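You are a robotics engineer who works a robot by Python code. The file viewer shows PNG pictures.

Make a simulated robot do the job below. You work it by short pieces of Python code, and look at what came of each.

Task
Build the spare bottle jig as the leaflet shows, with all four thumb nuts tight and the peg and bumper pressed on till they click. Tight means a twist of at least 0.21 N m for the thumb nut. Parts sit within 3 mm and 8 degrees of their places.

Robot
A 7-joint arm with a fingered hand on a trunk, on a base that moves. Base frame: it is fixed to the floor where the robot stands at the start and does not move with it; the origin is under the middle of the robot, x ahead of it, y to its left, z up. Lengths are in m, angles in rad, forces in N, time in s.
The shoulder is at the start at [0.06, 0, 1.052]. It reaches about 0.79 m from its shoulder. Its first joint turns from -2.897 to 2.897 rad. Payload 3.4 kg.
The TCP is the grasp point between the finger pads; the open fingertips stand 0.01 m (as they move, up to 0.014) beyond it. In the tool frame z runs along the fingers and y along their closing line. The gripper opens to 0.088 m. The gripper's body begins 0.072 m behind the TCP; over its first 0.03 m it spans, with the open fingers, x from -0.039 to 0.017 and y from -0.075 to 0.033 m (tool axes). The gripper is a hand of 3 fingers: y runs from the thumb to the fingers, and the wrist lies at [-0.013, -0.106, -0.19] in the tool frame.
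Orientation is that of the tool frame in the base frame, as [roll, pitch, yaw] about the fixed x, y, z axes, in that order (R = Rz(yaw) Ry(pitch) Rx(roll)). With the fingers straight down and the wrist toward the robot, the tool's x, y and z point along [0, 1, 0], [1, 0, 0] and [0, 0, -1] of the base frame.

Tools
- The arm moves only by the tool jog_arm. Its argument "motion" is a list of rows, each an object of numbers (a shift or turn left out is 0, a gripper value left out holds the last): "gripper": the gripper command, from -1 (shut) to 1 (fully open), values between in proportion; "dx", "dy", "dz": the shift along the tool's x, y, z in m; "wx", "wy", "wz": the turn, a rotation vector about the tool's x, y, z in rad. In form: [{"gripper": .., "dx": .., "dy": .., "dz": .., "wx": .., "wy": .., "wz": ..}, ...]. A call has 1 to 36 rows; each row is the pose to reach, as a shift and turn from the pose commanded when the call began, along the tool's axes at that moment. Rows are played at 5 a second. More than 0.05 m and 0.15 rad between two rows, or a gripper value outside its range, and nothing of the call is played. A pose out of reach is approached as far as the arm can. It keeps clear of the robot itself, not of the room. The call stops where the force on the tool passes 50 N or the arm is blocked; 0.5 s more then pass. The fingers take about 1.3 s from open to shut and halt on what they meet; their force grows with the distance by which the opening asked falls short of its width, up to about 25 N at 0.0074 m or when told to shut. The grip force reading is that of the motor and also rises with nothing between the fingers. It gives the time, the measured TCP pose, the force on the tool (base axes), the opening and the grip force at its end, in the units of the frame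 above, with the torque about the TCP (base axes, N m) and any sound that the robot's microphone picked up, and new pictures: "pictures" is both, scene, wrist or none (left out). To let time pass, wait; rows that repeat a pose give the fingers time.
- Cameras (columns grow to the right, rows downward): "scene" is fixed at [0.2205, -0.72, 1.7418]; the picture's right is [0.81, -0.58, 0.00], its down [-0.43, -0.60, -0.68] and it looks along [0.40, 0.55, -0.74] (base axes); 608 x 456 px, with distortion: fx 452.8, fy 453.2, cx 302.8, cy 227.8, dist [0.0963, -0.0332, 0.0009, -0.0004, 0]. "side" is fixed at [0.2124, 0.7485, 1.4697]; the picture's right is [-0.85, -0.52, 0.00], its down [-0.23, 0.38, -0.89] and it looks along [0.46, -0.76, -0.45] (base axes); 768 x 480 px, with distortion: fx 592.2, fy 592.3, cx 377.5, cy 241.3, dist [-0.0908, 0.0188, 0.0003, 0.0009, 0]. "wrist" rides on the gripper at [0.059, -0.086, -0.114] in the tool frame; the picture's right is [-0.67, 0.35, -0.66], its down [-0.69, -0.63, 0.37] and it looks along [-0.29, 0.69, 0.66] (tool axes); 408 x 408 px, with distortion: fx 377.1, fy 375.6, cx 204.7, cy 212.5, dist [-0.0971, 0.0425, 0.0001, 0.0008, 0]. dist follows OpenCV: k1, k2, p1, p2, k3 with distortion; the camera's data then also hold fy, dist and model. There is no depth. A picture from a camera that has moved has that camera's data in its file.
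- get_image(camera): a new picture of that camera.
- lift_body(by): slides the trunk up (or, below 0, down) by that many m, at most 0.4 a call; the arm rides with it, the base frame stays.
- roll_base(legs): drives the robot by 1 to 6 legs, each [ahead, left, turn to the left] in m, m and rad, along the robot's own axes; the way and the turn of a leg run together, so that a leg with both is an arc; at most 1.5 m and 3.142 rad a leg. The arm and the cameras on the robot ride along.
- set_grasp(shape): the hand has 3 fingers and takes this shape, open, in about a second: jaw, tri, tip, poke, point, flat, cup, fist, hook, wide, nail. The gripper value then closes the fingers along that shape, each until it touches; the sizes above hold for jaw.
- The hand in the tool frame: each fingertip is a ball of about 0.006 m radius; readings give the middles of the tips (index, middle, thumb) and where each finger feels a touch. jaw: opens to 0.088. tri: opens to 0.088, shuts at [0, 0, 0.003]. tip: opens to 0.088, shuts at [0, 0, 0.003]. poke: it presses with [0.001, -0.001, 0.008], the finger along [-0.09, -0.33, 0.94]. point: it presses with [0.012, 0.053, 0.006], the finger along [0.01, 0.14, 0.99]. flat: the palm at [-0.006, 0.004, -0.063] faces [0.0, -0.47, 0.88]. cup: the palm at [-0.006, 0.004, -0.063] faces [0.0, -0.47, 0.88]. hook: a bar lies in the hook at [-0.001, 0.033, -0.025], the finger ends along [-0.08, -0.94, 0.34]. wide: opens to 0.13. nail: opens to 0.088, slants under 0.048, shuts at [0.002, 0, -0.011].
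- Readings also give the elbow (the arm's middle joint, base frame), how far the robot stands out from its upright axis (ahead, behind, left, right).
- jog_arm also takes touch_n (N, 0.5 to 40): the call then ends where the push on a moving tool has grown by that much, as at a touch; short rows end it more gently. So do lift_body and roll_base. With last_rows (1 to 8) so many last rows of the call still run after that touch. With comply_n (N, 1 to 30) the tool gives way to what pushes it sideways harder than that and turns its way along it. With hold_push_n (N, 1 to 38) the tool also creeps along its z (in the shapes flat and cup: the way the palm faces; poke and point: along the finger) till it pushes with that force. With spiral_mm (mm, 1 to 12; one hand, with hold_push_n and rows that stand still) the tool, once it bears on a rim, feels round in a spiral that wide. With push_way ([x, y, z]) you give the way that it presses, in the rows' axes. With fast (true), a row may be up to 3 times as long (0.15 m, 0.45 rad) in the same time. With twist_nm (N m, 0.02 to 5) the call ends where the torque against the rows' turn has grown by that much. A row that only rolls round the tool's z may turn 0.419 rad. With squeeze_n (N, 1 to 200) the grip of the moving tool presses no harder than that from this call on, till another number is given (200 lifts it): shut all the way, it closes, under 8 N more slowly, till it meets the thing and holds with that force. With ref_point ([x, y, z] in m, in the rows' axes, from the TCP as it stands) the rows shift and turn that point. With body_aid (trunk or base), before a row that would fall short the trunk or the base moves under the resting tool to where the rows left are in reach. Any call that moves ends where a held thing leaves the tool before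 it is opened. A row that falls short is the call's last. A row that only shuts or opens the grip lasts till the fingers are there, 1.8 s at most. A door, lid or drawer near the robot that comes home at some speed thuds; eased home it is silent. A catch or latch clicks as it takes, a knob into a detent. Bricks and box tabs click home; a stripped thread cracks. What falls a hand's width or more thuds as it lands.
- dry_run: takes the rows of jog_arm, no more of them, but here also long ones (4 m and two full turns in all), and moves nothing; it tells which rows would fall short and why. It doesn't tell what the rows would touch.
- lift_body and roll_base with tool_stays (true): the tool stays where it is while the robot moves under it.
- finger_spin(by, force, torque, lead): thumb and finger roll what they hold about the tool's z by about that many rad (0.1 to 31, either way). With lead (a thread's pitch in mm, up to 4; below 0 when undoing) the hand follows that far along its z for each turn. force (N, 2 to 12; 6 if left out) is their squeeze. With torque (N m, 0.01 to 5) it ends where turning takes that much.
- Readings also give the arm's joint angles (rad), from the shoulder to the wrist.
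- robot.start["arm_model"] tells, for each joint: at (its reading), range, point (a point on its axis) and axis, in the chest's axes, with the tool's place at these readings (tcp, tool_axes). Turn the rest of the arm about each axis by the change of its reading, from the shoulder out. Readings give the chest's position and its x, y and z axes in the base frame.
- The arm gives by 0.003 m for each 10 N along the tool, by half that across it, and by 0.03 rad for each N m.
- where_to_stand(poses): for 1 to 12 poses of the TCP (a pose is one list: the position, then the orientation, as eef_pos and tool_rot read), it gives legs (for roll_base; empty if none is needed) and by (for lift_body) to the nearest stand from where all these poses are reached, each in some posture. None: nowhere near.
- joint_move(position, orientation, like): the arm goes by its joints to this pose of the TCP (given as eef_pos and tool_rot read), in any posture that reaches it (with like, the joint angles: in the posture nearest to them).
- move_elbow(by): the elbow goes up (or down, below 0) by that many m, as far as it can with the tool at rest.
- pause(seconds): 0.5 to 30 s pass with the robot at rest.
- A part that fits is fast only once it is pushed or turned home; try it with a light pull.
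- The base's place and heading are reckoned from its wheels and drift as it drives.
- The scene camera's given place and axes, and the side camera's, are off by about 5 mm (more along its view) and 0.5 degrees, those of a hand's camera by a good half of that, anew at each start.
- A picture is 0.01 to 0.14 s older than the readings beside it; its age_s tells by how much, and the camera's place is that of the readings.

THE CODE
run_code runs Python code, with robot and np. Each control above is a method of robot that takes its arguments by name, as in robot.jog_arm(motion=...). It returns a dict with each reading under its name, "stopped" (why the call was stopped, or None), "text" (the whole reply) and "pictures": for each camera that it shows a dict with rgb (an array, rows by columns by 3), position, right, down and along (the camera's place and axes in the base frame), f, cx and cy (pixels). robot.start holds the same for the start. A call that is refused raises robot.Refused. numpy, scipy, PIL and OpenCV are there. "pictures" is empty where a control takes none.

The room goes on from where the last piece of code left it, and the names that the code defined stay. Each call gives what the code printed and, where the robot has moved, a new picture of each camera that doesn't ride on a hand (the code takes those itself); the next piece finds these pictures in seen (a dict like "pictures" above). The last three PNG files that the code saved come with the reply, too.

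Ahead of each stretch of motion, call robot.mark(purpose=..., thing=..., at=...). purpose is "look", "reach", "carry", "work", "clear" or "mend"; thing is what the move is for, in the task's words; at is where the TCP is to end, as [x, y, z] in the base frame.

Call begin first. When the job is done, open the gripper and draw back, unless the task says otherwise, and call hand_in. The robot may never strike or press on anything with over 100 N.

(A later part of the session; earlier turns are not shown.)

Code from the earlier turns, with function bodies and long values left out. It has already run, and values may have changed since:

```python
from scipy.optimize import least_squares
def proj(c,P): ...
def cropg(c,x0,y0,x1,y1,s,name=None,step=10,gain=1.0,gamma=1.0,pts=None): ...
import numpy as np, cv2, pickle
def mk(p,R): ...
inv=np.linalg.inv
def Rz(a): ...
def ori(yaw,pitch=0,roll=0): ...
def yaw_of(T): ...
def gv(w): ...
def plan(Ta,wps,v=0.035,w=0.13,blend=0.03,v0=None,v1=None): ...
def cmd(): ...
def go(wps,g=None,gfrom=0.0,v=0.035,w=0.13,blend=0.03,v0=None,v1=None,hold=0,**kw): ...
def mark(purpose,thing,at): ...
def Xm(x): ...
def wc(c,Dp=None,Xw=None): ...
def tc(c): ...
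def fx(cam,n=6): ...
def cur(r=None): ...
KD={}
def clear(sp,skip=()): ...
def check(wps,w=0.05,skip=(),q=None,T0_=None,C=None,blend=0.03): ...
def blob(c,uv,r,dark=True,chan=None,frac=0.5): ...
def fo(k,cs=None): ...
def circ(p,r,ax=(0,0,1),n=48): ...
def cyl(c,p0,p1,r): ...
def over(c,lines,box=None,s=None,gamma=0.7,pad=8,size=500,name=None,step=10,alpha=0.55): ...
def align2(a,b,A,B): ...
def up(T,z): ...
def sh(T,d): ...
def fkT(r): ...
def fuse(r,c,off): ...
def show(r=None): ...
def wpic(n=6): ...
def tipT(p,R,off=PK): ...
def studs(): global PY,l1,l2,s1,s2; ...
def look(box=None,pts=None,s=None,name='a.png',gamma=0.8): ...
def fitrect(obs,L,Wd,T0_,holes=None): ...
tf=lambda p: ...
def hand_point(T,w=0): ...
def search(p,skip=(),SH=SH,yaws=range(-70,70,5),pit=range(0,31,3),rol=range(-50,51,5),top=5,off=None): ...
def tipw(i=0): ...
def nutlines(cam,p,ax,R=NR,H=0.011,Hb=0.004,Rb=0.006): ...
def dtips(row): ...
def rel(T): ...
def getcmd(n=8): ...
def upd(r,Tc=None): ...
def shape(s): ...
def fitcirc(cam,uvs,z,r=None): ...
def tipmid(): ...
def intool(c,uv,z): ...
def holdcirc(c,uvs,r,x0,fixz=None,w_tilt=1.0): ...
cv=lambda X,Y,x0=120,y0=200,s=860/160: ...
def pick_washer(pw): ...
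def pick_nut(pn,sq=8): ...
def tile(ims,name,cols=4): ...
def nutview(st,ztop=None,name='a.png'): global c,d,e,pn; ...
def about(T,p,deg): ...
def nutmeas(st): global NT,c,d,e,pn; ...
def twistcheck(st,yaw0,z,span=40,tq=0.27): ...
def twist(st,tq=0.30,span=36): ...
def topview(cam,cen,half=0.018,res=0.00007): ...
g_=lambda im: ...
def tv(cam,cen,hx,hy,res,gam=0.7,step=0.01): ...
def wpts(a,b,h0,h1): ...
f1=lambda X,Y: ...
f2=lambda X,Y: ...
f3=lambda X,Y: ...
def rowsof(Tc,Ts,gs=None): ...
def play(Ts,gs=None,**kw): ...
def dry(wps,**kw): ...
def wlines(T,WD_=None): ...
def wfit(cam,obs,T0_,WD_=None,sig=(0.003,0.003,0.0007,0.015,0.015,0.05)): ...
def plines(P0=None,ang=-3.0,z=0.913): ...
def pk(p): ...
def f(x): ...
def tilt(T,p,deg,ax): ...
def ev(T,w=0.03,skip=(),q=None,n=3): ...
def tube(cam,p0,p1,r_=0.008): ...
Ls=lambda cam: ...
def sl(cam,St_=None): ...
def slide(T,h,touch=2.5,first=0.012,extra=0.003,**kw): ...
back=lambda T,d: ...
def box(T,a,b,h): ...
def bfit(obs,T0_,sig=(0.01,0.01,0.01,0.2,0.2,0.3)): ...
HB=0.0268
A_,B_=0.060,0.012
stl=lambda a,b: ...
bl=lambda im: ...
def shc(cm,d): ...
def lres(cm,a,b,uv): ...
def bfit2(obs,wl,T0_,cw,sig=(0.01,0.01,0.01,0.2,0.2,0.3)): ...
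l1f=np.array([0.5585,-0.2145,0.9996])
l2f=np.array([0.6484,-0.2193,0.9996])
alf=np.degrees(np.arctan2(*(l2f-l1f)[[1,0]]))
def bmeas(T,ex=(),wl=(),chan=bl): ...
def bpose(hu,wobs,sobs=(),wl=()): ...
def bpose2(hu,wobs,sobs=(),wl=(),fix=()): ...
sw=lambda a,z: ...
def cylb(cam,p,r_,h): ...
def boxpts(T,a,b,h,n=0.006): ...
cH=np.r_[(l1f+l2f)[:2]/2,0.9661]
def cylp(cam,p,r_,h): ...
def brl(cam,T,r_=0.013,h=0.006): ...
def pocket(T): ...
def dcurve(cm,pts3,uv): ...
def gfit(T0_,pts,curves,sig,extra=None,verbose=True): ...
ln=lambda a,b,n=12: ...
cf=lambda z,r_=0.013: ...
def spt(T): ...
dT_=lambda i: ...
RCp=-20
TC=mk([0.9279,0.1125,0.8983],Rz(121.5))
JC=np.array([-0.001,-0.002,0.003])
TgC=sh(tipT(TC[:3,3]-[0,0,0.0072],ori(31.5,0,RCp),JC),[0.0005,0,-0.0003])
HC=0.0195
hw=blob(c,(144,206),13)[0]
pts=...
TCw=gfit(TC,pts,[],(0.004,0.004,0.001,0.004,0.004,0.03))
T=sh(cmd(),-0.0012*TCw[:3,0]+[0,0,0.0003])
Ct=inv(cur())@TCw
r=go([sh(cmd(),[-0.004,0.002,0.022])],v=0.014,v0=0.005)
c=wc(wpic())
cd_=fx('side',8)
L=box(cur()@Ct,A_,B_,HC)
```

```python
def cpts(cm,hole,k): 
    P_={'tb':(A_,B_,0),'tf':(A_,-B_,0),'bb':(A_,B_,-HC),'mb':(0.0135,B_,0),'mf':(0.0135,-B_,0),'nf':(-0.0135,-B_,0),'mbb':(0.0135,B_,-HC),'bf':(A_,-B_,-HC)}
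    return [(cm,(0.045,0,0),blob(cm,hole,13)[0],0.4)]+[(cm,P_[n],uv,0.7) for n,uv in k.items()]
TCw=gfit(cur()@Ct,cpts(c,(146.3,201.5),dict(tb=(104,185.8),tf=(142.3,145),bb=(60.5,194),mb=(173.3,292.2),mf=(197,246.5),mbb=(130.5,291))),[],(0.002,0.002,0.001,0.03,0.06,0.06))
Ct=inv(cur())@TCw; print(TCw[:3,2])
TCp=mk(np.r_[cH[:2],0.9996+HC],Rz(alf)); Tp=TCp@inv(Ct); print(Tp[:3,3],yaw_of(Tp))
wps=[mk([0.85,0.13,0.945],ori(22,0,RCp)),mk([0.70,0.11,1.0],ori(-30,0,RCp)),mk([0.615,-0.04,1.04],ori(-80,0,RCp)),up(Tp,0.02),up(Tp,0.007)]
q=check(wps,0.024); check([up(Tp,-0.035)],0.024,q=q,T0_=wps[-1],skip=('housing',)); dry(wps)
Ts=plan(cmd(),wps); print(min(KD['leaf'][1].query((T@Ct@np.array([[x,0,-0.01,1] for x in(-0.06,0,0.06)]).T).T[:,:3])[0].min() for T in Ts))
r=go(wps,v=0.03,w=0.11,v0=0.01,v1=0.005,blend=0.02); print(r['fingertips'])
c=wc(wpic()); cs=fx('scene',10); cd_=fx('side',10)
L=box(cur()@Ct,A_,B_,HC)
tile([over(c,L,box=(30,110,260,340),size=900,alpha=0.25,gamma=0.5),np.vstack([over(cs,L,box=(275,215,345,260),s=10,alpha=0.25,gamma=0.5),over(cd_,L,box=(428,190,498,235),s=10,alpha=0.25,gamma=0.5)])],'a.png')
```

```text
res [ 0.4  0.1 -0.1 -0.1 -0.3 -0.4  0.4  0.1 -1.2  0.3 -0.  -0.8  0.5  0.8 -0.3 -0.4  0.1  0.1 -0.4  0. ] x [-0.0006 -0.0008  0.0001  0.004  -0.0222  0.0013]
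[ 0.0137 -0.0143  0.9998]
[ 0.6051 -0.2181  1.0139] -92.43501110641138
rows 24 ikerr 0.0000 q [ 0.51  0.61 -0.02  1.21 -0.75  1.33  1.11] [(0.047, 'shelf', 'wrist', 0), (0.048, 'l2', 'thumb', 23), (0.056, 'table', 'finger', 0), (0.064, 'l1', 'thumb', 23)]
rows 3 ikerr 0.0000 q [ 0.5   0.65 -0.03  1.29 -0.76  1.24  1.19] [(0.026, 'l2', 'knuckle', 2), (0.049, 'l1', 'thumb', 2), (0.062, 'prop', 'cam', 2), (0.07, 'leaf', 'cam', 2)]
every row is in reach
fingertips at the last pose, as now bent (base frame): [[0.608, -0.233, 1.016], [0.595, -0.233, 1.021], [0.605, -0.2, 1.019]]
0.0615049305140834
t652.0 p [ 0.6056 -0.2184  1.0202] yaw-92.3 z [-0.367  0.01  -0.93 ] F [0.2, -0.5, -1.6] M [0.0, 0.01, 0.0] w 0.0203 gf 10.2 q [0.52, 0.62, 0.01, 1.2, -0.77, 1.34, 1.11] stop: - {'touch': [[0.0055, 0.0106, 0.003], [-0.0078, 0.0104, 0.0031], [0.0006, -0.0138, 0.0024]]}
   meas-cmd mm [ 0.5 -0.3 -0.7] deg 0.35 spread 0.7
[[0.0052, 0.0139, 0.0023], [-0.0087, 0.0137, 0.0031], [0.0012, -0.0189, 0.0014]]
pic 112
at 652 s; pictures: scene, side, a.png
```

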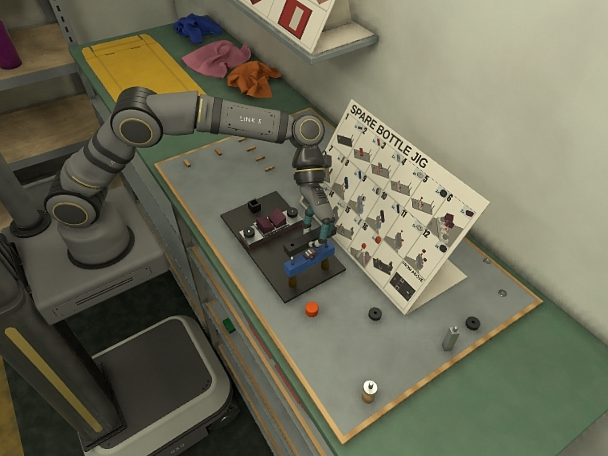

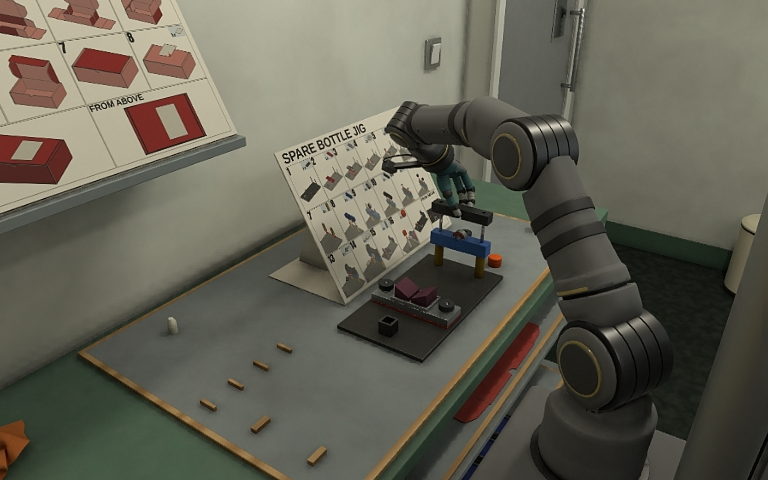

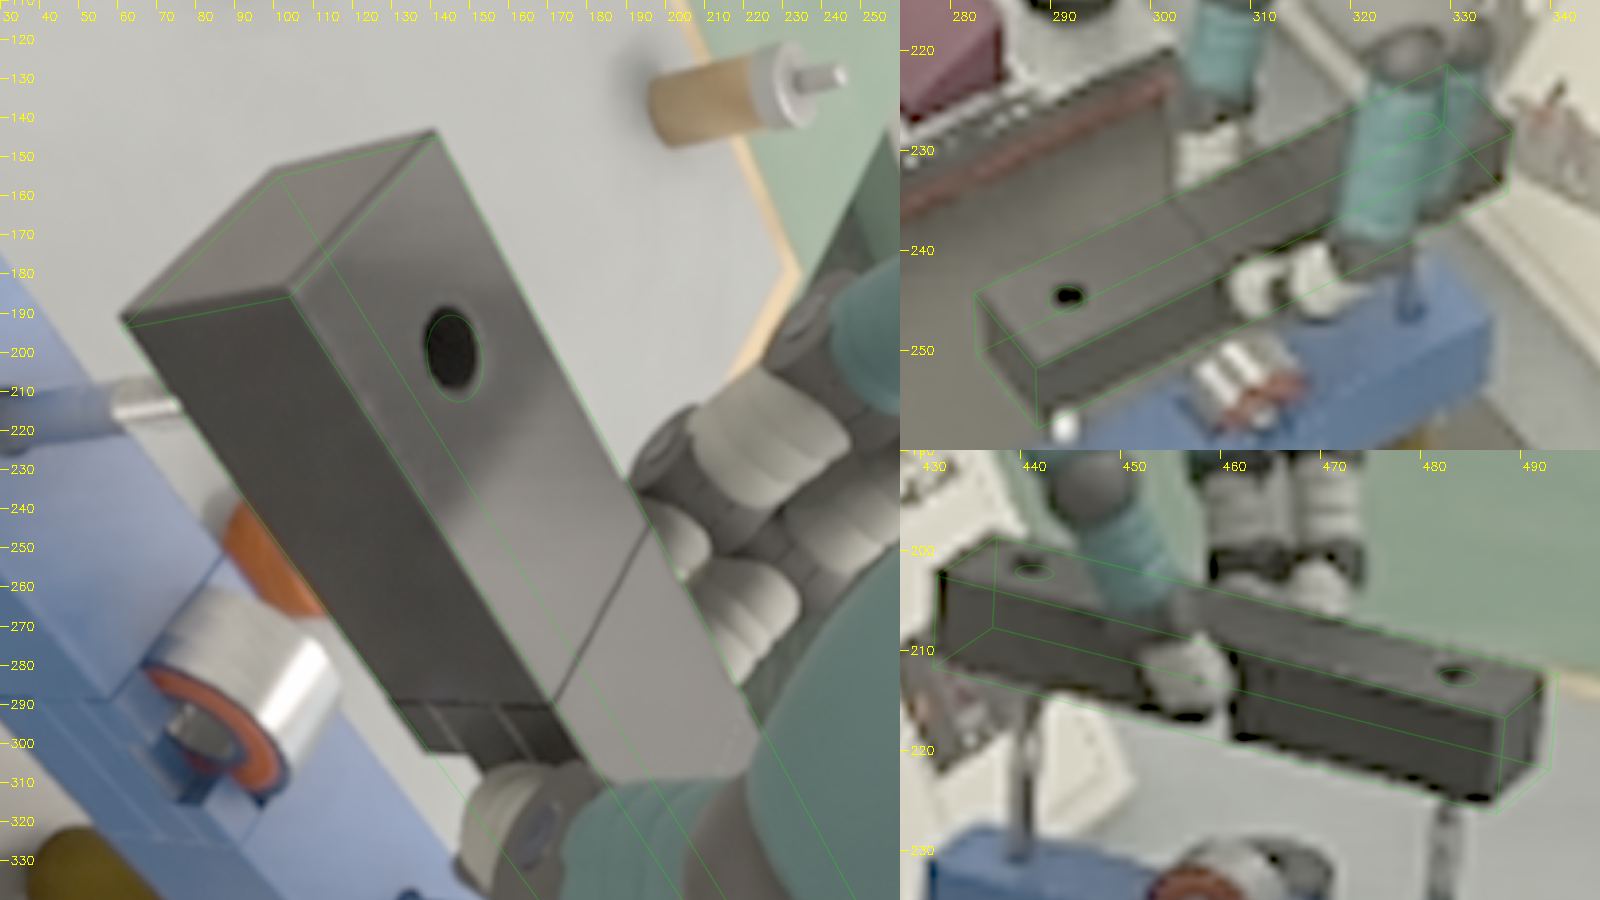

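```python
TH=mk(np.r_[cH[:2],0.9651],Rz(alf))
def cfit(wp,fo,wl,wfix,T0_):
    def f(x):
        T=T0_@Xm(x[:6]); k=shc(c,x[6:9]); g=lambda p:T[:3,:3]@np.array(p,float)+T[:3,3]
        r=[(proj(k,g(p))[0]-uv)/sg for _,p,uv,sg in wp]+[(proj(cm,g(p))[0]-uv)/sg for cm,p,uv,sg in fo]+[(proj(k,P_)[0]-uv)/sg for P_,uv,sg in wfix]
        return np.concatenate(r+[[lres(k,l2f,l2f-[0,0,0.05],uv)/0.6 for uv in wl],x[:6]/np.array([0.005,0.005,0.005,0.1,0.1,0.1]),x[6:]/0.001])
    s=least_squares(f,np.zeros(9),x_scale=0.001); print('res',f(s.x).round(1),'x',s.x.round(4)); T=T0_@Xm(s.x[:6])
    for s_,st in((1,l2f),(-1,l1f)): print('bottom hole - stud',((T@[s_*0.045,0,-HC,1])[:3]-st)*1000)
    print(T[:3,2],np.degrees(np.arctan2(T[1,0],T[0,0]))); return T
wp=cpts(c,(145,198.7),dict(tb=(103.5,183),tf=(141,143),bb=(60.3,190.8),mb=(171.7,290.3),mf=(196,244),mbb=(129.5,288.8),bf=(100,153)))
fo=[(cs,(-0.045,0,0),blob(cs,(291.8,244.5),2.5)[0],0.3),(cd_,(0.045,0,0),blob(cd_,(441.1,201.8),2.0)[0],0.3),(cd_,(-0.045,0,0),blob(cd_,(483.1,212.4),2.0)[0],0.3)]
TCw=cfit(wp,fo,[(58,214.5),(75,212.5),(35,218)],[((TH@[0.0135,B_,0,1])[:3],(57.5,288.8),1.5),((TH@[0.0135,-B_,0,1])[:3],(88,250),1.5)],cur()@Ct)
```

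```text
res [ 1.1  0.1 -0.6 -0.2  0.3 -0.9 -0.7  0.7 -0.9 -0.3 -0.4 -0.1 -0.   0.7  0.  -0.3 -0.  -0.1  1.2  0.3  0.6 -0.4  1.5  0.5  0.9  1.5  0.2 -0.4 -0.2
  0.2  0.   0.2  0.  -0.  -0.   0.1  0.5  1.7] x [ 0.0008  0.0001  0.0012  0.0019 -0.0046 -0.0012  0.0001  0.0005  0.0017]
bottom hole - stud [ 1.2837 -0.1281  7.5177]
bottom hole - stud [ 1.3029 -0.2979  7.5669]
[ 0.0005 -0.0015  1.    ] -2.948982017843029
at 652 s; pictures: none, as the robot has not moved
```

```python
Ct=inv(cur())@TCw
T=sh(cmd(),[-0.0013,0.0001,0])
zs=[0.001,0.003,0.005,0.0065,0.008,0.010,0.0125,0.0155,0.0185,0.021,0.023,0.025,0.027,0.029,0.031,0.033,0.035,0.037,0.039,0.0405,0.042,0.0435,0.045]
r=play([up(T,-z) for z in zs],touch_n=4); print(r['fingertips'],(cur()@Ct@[0,0,-HC,1])[:3])
c=wc(wpic()); cs=fx('scene',10); cd_=fx('side',10)
L=box(cur()@Ct,A_,B_,HC)
tile([over(c,L,box=(30,110,260,340),size=900,alpha=0.25,gamma=0.5),np.vstack([over(cs,L,box=(275,225,345,270),s=10,alpha=0.25,gamma=0.5),over(cd_,L,box=(425,203,495,248),s=10,alpha=0.25,gamma=0.5)])],'a.png')
```

```text
t655.3 p [ 0.6032 -0.2186  0.998 ] yaw-92.3 z [-0.365  0.009 -0.931] F [0.0, 0.1, -0.1] M [0.0, 0.02, -0.02] w 0.0189 gf 9.9 q [0.52, 0.63, 0.0, 1.26, -0.77, 1.29, 1.16] stop: stopped in row 14: the force on the tool changed by as much as was asked; the commanded po {'touch': [[0.0043, 0.0101, 0.0031], [-0.0079, 0.0103, 0.0031], [0.0006, -0.0145, 0.001]]}
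   meas-cmd mm [ 0.2 -0.3  0.7] deg 0.24 spread 1.1
[[0.0047, 0.0136, 0.0032], [-0.0087, 0.0137, 0.0031], [0.0008, -0.0183, 0.0016]] [ 0.6024 -0.2174  0.9849]
pic 113
at 655 s; pictures: scene, side, a.png
```

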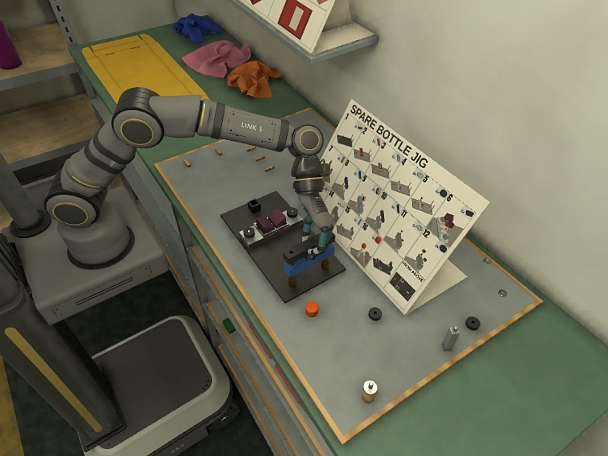

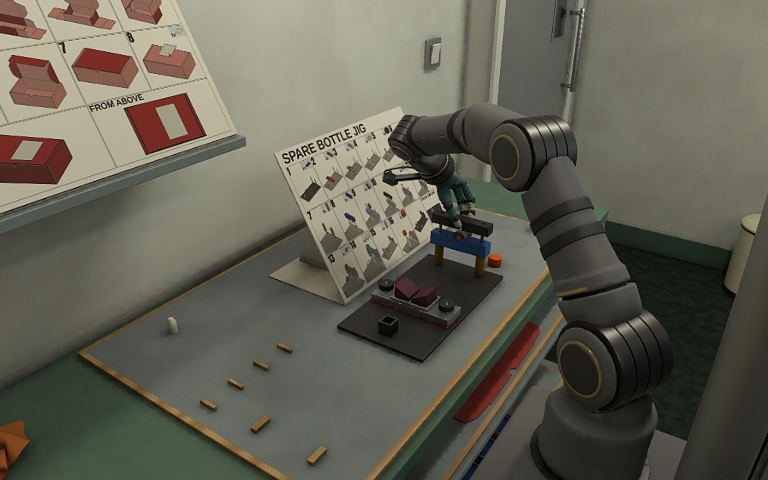

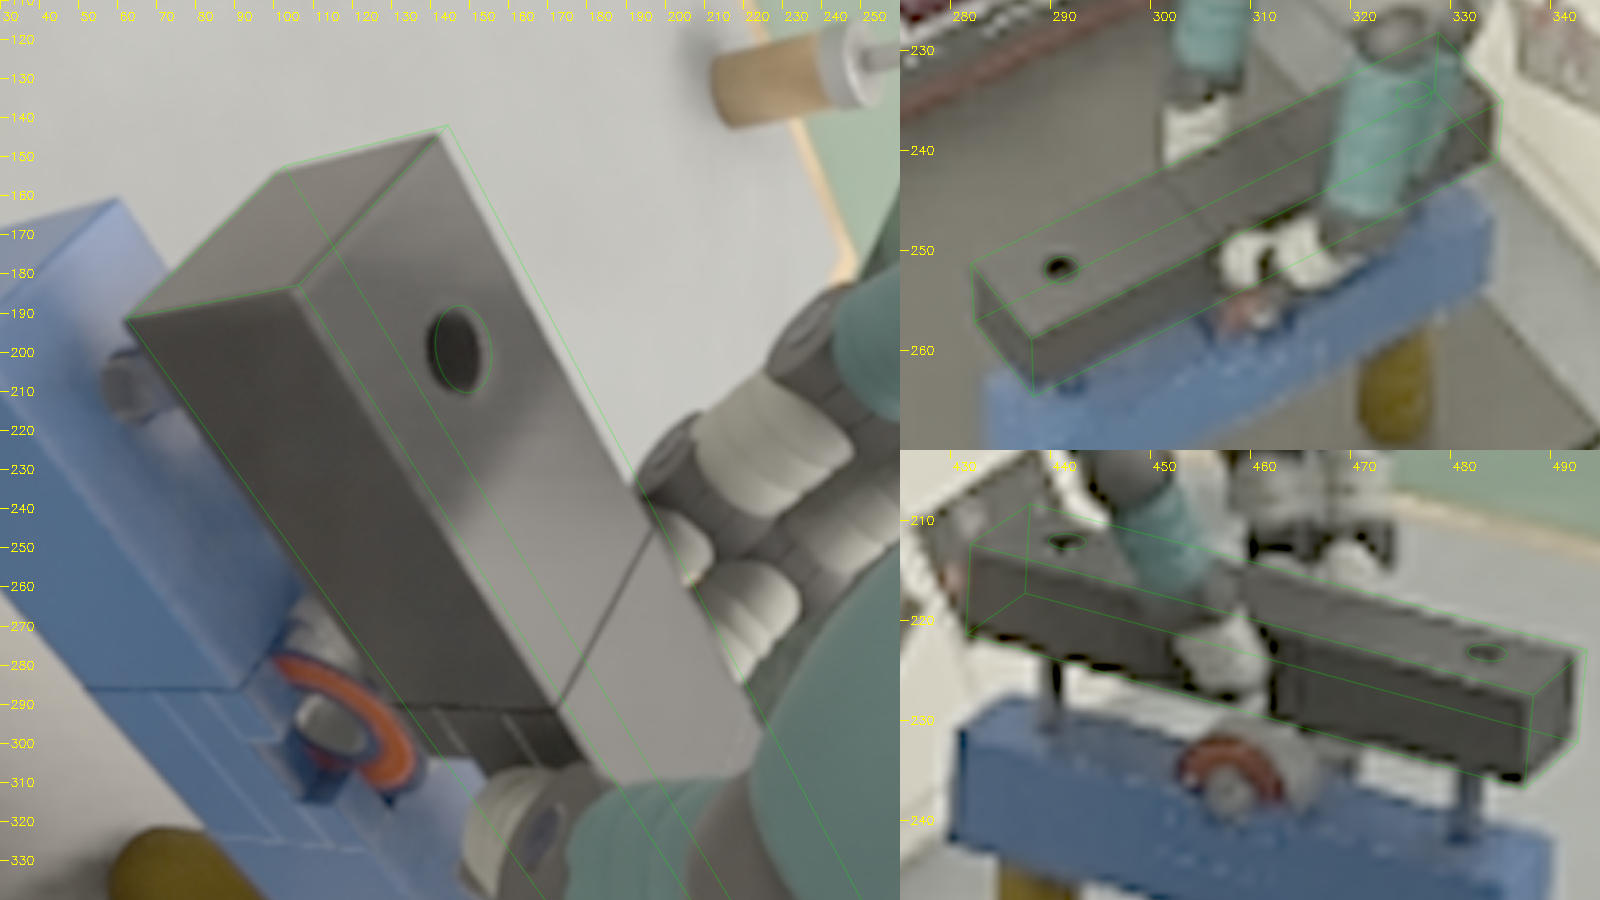

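```python
T0_=cmd()
pts_=[(0,0,0.0012),(0.0007,0.0003,0.0012),(0.0009,0.0004,0.0003),(0.001,0.0004,-0.0006),(0.0014,0.0006,-0.0010),(0.0018,0.0008,-0.0013),(0.0012,0.0004,-0.002)]
T=sh(T0_,[0.001,0.0004,0])
zs=[0.0035,0.005,0.0065,0.008,0.010,0.012,0.014,0.016,0.0175,0.019,0.0205,0.022,0.023]
r=play([sh(T0_,p) for p in pts_]+[up(T,-z) for z in zs],touch_n=4.5); print(r['fingertips'],(cur()@Ct@[0,0,-HC,1])[:3])
c=wc(wpic()); cs=fx('scene',10); cd_=fx('side',10)
L=box(cur()@Ct,A_,B_,HC)
tile([over(c,L,box=(30,110,260,340),size=900,alpha=0.25,gamma=0.5),np.vstack([over(cs,L,box=(275,225,345,270),s=10,alpha=0.25,gamma=0.5),over(cd_,L,box=(425,203,495,248),s=10,alpha=0.25,gamma=0.5)])],'a.png')
```

```text
t657.5 p [ 0.6039 -0.2178  0.9982] yaw-92.2 z [-0.365  0.009 -0.931] F [-0.1, -1.1, -0.7] M [0.0, 0.02, -0.01] w 0.0189 gf 10.1 q [0.52, 0.63, -0.0, 1.26, -0.77, 1.29, 1.16] stop: stopped in row 8: the force on the tool changed by as much as was asked; the commanded pos {'touch': [[0.0041, 0.011, 0.003], [-0.0081, 0.0107, 0.0032], [0.0, -0.0125, 0.0025]]}
   meas-cmd mm [-1.1 -0.1  0.2] deg 0.22 spread 0.7
[[0.0047, 0.0136, 0.0032], [-0.0076, 0.0151, 0.0041], [-0.0001, -0.0169, 0.0019]] [ 0.6031 -0.2165  0.9851]
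pic 114
at 657 s; pictures: scene, side, a.png
```

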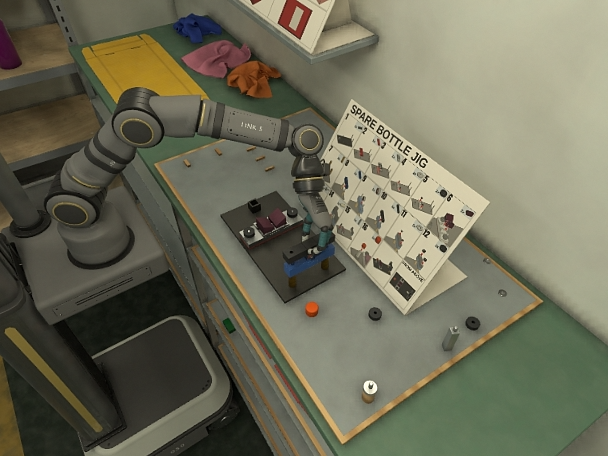

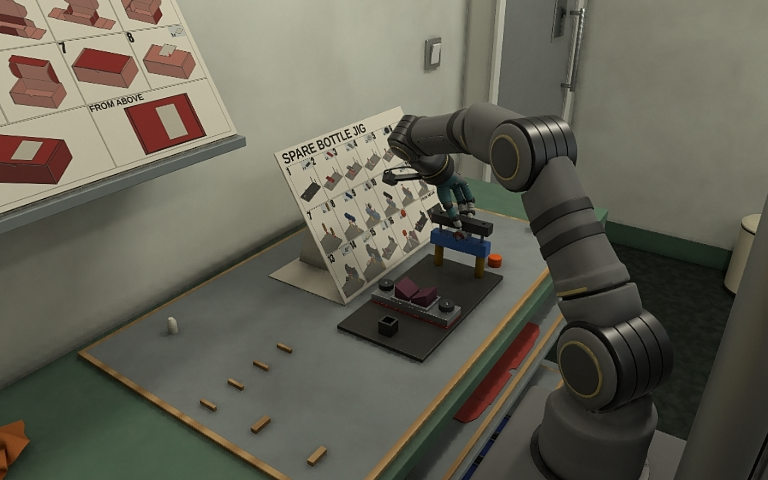

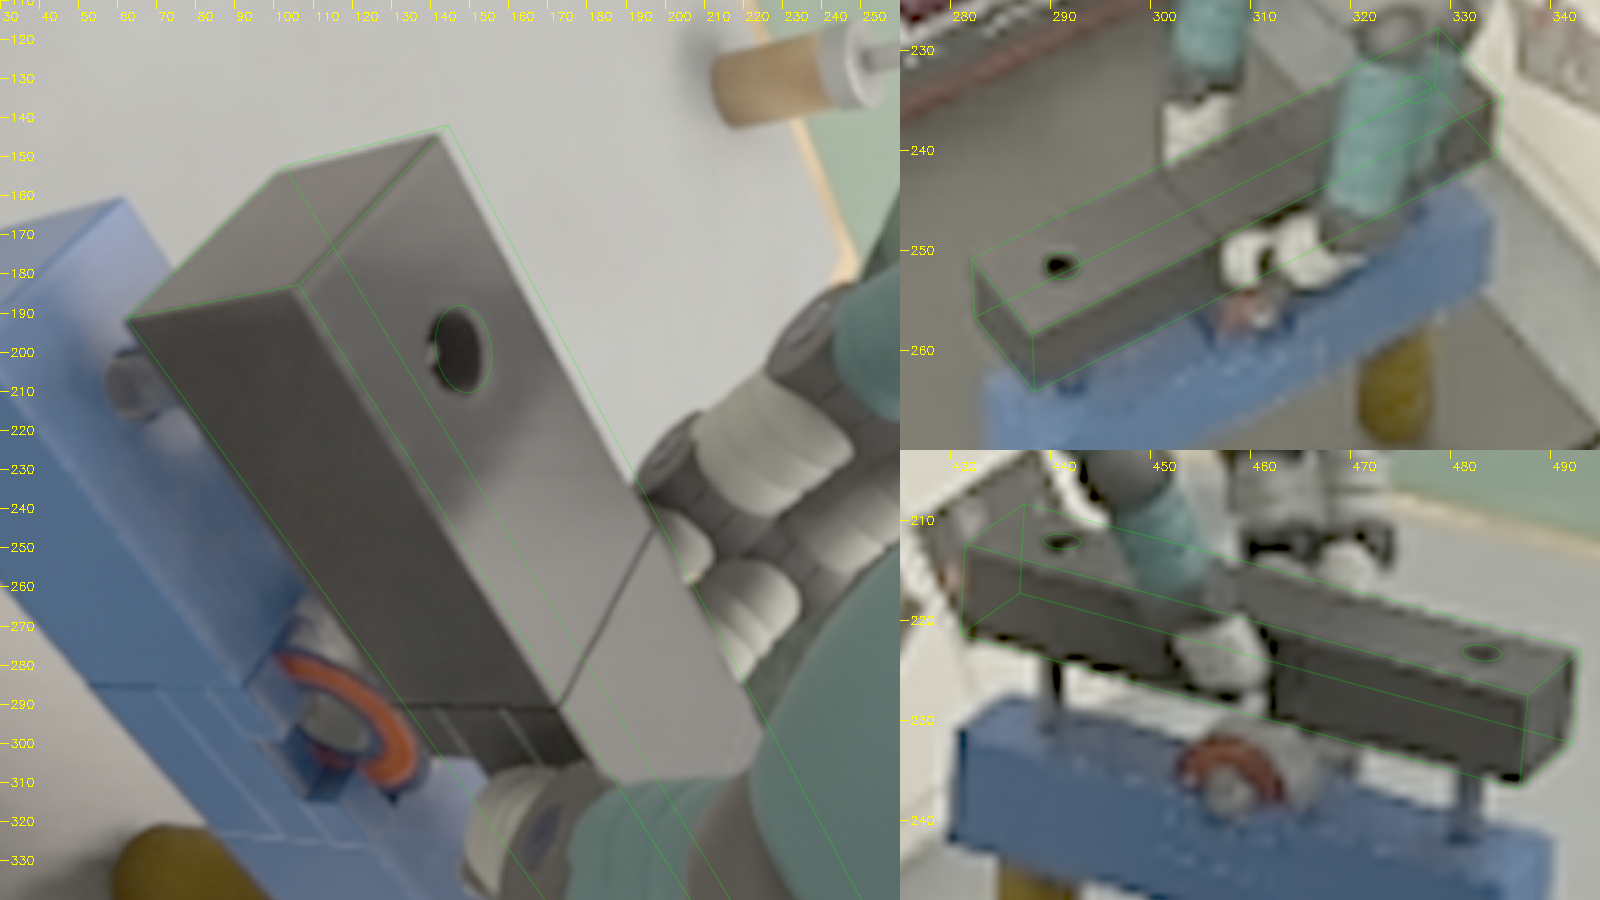

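```python
cropg(c,30,140,200,330,6,'a.png',step=10,gamma=0.55)
wp=cpts(c,(146.5,199.3),dict(tb=(105.5,183),tf=(142.5,143.5),bb=(62.3,191.5),mb=(173.0,291),mf=(197.5,245),bf=(101.5,153.3)))
wp[0]=(c,(0.045,0,0),np.array([146.2,199.4]),0.6)
fo=[(cs,(-0.045,0,0),blob(cs,(290.8,251.4),2.5)[0],0.3),(cd_,(0.045,0,0),blob(cd_,(441.1,212),2.0)[0],0.3)]
TCw=cfit(wp,fo,[],[((TH@[0.0135,B_,0,1])[:3],(92.3,285.5),1.0),((TH@[0.0135,B_,-HB,1])[:3],(52.5,285),1.0),((TH@[A_,-B_,0,1])[:3],(61,160),1.0),((TH@[0.045,0,0,1])[:3],(63.5,208.5),1.0)],cur()@Ct)
```

```text
res [ 1.3  0.2 -0.7  0.2  0.5 -0.8 -1.2  0.4 -0.4 -0.3 -0.6 -0.4 -0.   0.3 -0.3 -0.5  2.2 -0.9 -0.6  1.  -2.1  0.6  2.  -0.4  2.3 -0.3 -0.2 -0.   0.1
  0.   0.  -0.  -0.6  0.3  1.6] x [-0.0011 -0.0001  0.0005  0.0044  0.0027 -0.0049 -0.0006  0.0003  0.0016]
bottom hole - stud [ -1.4383   0.2999 -14.0078]
bottom hole - stud [ -1.3983   0.5173 -13.963 ]
[ 0.0002 -0.005   1.    ] -3.1958603121240587
at 657 s; pictures: a.png
```

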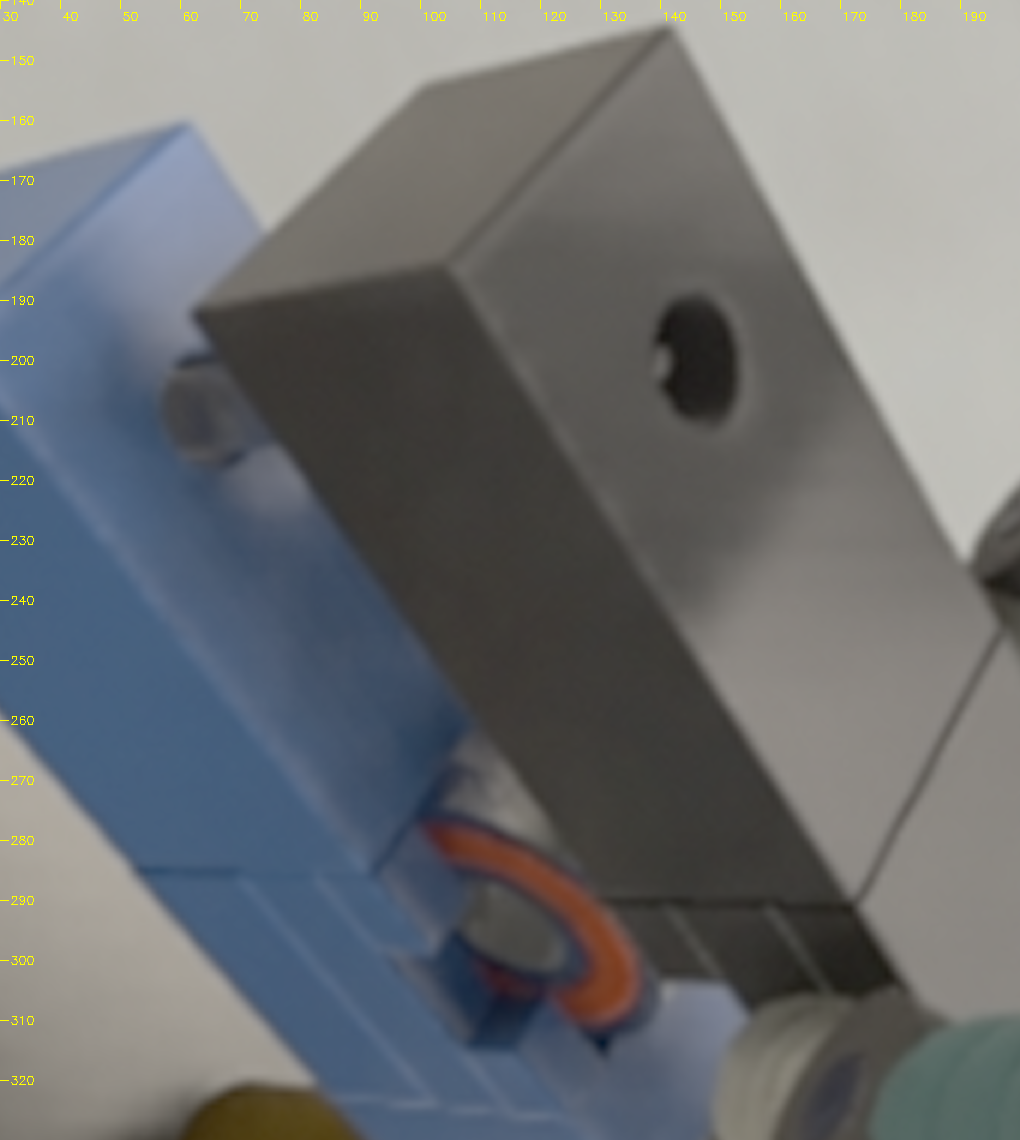

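```python
T0_=cmd()
pts_=[(0.0005,0,0.002),(0.0011,-0.0002,0.003),(0.0012,-0.0003,0.002),(0.0012,-0.0003,0.001),(0.0012,-0.0003,0.0),(0.0013,-0.0003,-0.0008),(0.0018,-0.0003,-0.0011),(0.0024,-0.0003,-0.0013),(0.0024,-0.0003,-0.0016),(0.0016,-0.0003,-0.0022)]
T=sh(T0_,[0.0012,-0.0003,0])
zs=[0.0035,0.005,0.0065,0.008,0.010,0.012,0.014,0.016,0.0175,0.019,0.0205,0.022,0.023]
r=play([sh(T0_,p) for p in pts_]+[up(T,-z) for z in zs],touch_n=5); print(r['fingertips'],(cur()@Ct@[0,0,-HC,1])[:3])
c=wc(wpic()); cs=fx('scene',10); cd_=fx('side',10)
L=box(cur()@Ct,A_,B_,HC)
tile([over(c,L,box=(30,110,260,340),size=900,alpha=0.25,gamma=0.5),np.vstack([over(cs,L,box=(275,225,345,270),s=10,alpha=0.25,gamma=0.5),over(cd_,L,box=(425,203,495,248),s=10,alpha=0.25,gamma=0.5)])],'a.png')
```

```text
t660.5 p [ 0.6057 -0.2188  0.9985] yaw-92.3 z [-0.365  0.008 -0.931] F [-0.8, -0.4, 1.2] M [-0.04, 0.0, -0.05] w 0.0189 gf 9.9 q [0.52, 0.64, -0.0, 1.24, -0.77, 1.29, 1.16] stop: stopped in row 13: the force on the tool changed by as much as was asked; the commanded po {'touch': [[0.0043, 0.0103, 0.0032], [-0.0085, 0.0121, 0.0031], [-0.0016, -0.0132, 0.0012]]}
   meas-cmd mm [-0.1 -0.6  1.4] deg 0.28 spread 0.4
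[[0.0047, 0.0136, 0.0032], [-0.0085, 0.015, 0.0033], [0.0002, -0.0188, 0.002]] [ 0.6049 -0.2176  0.9854]
pic 115
at 661 s; pictures: scene, side, a.png
```

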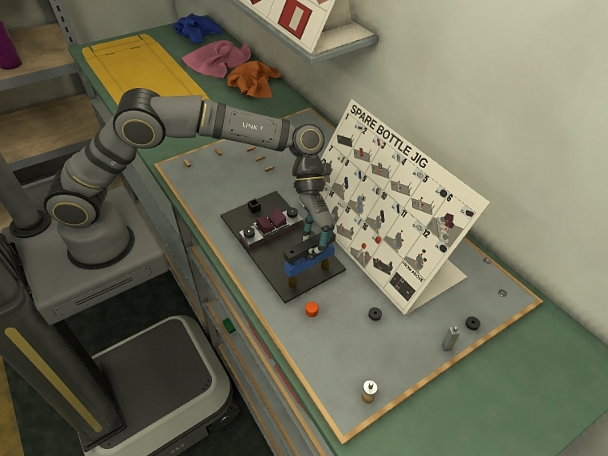

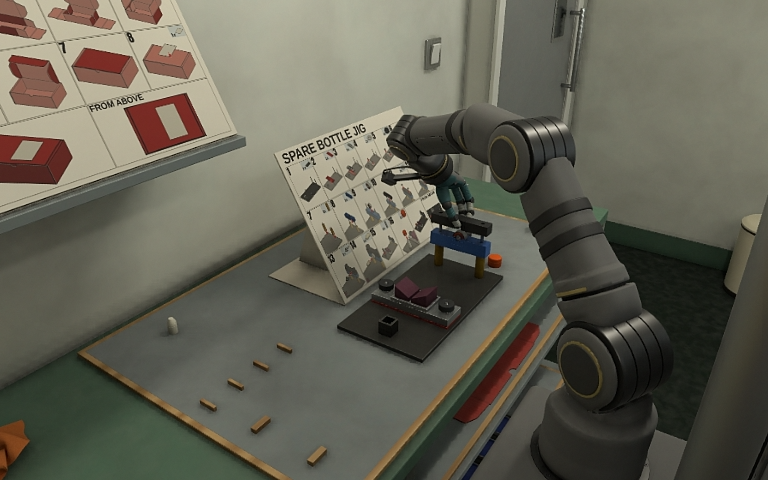

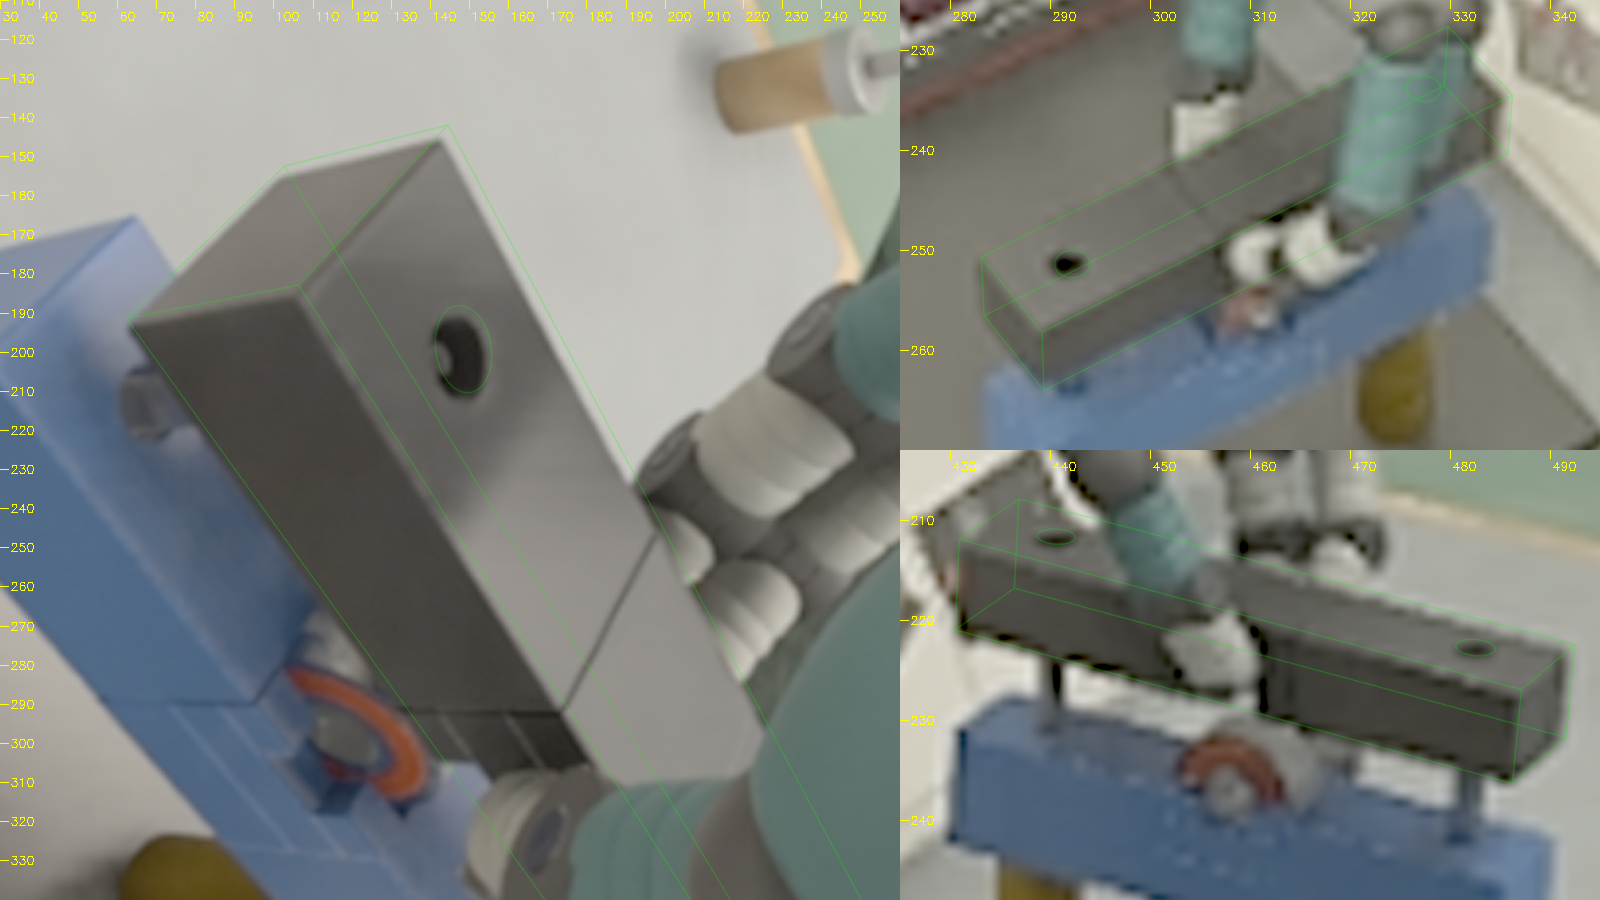

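```python
tile([cropg(c,30,140,200,330,5,step=10,gamma=0.55),cropg(c,130,180,165,220,20,step=5,gamma=0.55)],'a.png')
wp=cpts(c,(147.5,201.5),dict(tb=(107,185.3),tf=(143.3,145.7),bb=(63,193),mb=(174.3,292),mf=(198.3,246),bf=(102,155.5)))
wp[0]=(c,(0.045,0,0),np.array([147.3,201.4]),0.6)
fo=[(cs,(-0.045,0,0),blob(cs,(291.5,251.4),2.5)[0],0.3),(cd_,(0.045,0,0),blob(cd_,(440.6,211.8),2.0)[0],0.3),(cd_,(-0.045,0,0),blob(cd_,(482.5,222.8),2.0)[0],0.3)]
TCw=cfit(wp,fo,[],[((TH@[0.0135,B_,0,1])[:3],(95.3,289.8),1.0),((TH@[0.0135,B_,-HB,1])[:3],(56,289.5),1.0),((TH@[A_,-B_,0,1])[:3],(64.5,164.7),1.0),((TH@[0.045,0,0,1])[:3],(67,213),1.0)],cur()@Ct)
```

```text
res [ 1.2 -0.3 -0.7 -0.3  0.5 -1.3 -0.6  1.2 -0.6  0.3 -0.9  0.1  0.1 -0.1 -0.4 -0.4  1.2 -0.5  1.2 -0.2 -0.3  0.9 -2.5  0.   1.9 -0.   2.3  0.1 -0.2
  0.1  0.   0.1  0.  -0.  -0.   1.   1.1] x [-0.0012  0.0007  0.      0.0122  0.0023 -0.0043 -0.      0.001   0.0011]
bottom hole - stud [  0.2122   0.2138 -14.2344]
bottom hole - stud [  0.2527   0.4401 -14.1752]
[ 0.     -0.0116  0.9999] -3.201471655710784
at 661 s; pictures: a.png
```

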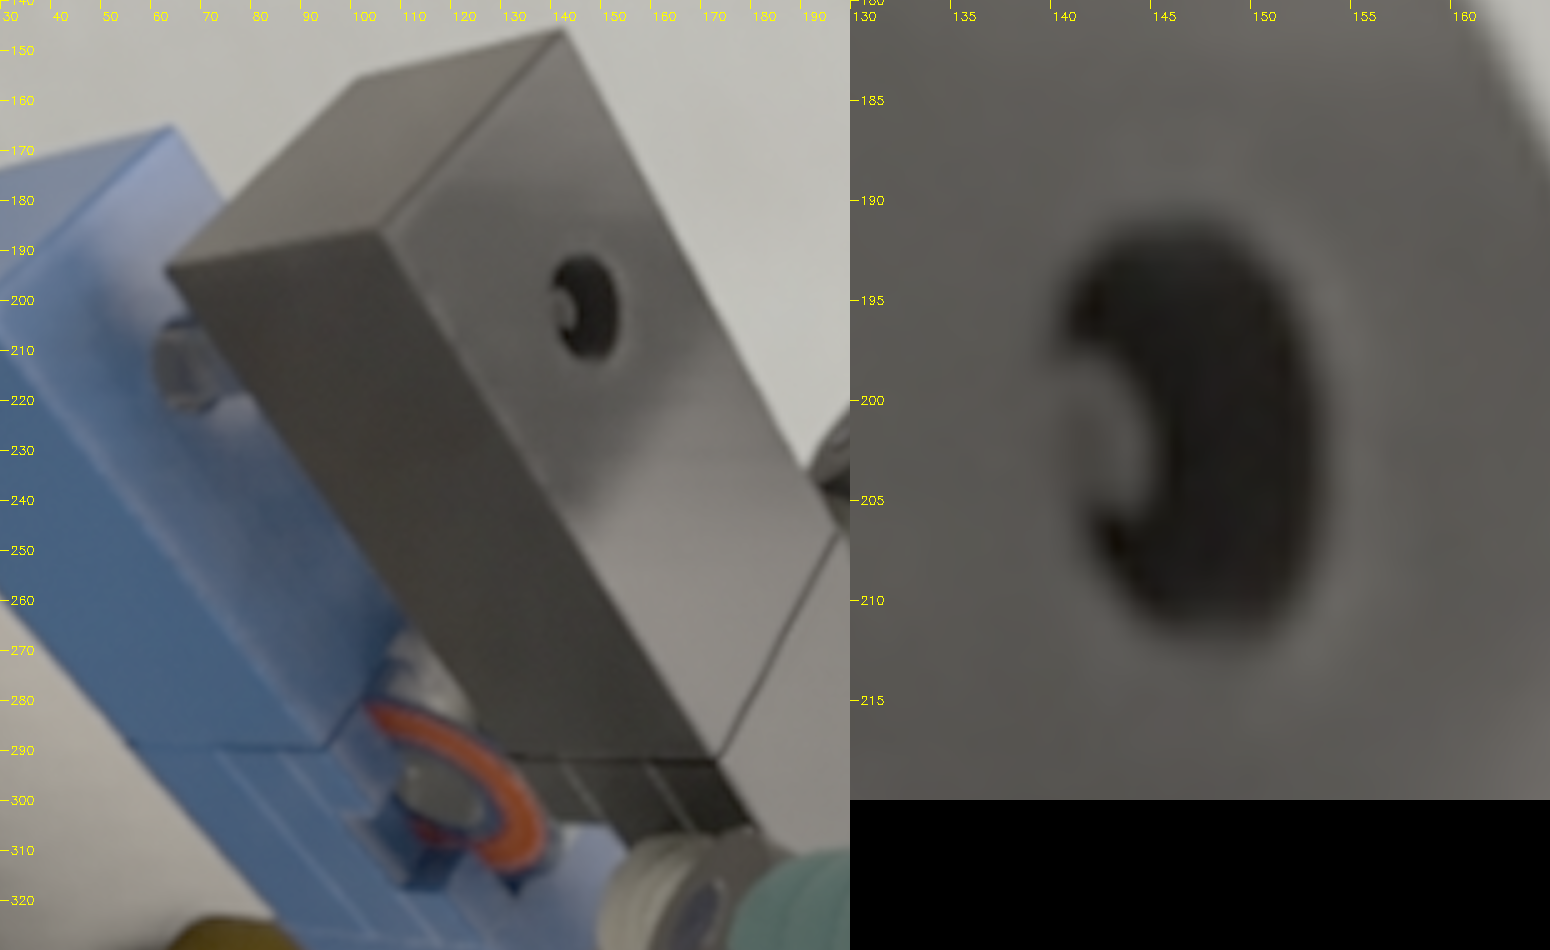

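```python
T0_=cmd()
pts_=[(0,-0.0003,0.002),(-0.0002,-0.0009,0.0025),(-0.0002,-0.0011,0.0015),(-0.0002,-0.0012,0.0006),(-0.0002,-0.0015,0.0),(-0.0002,-0.0021,-0.0002),(-0.0002,-0.0027,-0.0004),(-0.0002,-0.003,-0.0007),(-0.0002,-0.002,-0.0013)]
T=sh(T0_,[-0.0002,-0.0013,0])
zs=[0.0025,0.004,0.0055,0.007,0.009,0.011,0.013,0.015,0.017,0.0185,0.020,0.0212,0.0224]
r=play([sh(T0_,p) for p in pts_]+[up(T,-z) for z in zs],touch_n=5); print(r['fingertips'],(cur()@Ct@[0,0,-HC,1])[:3])
c=wc(wpic()); cs=fx('scene',10); cd_=fx('side',10)
L=box(cur()@Ct,A_,B_,HC)
tile([over(c,L,box=(30,110,260,340),size=900,alpha=0.25,gamma=0.5),np.vstack([over(cs,L,box=(275,225,345,270),s=10,alpha=0.25,gamma=0.5),over(cd_,L,box=(425,203,495,248),s=10,alpha=0.25,gamma=0.5)])],'a.png')
```

```text
t663.5 p [ 0.6052 -0.22    0.9978] yaw-92.3 z [-0.365  0.009 -0.931] F [-1.4, 0.4, -0.1] M [0.01, 0.03, 0.04] w 0.0201 gf 10.2 q [0.52, 0.64, -0.01, 1.25, -0.77, 1.29, 1.15] stop: stopped in row 12: the force on the tool changed by as much as was asked; the commanded po {'touch': [[0.0066, 0.011, 0.0021], [-0.0096, 0.0109, 0.0034], [0.0, -0.0127, 0.0015]]}
   meas-cmd mm [-0.1 -1.1  1.6] deg 0.20 spread 0.6
[[0.0061, 0.0141, 0.0022], [-0.0102, 0.0156, 0.003], [0.0009, -0.0174, 0.0017]] [ 0.6044 -0.2187  0.9847]
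pic 116
at 663 s; pictures: scene, side, a.png
```

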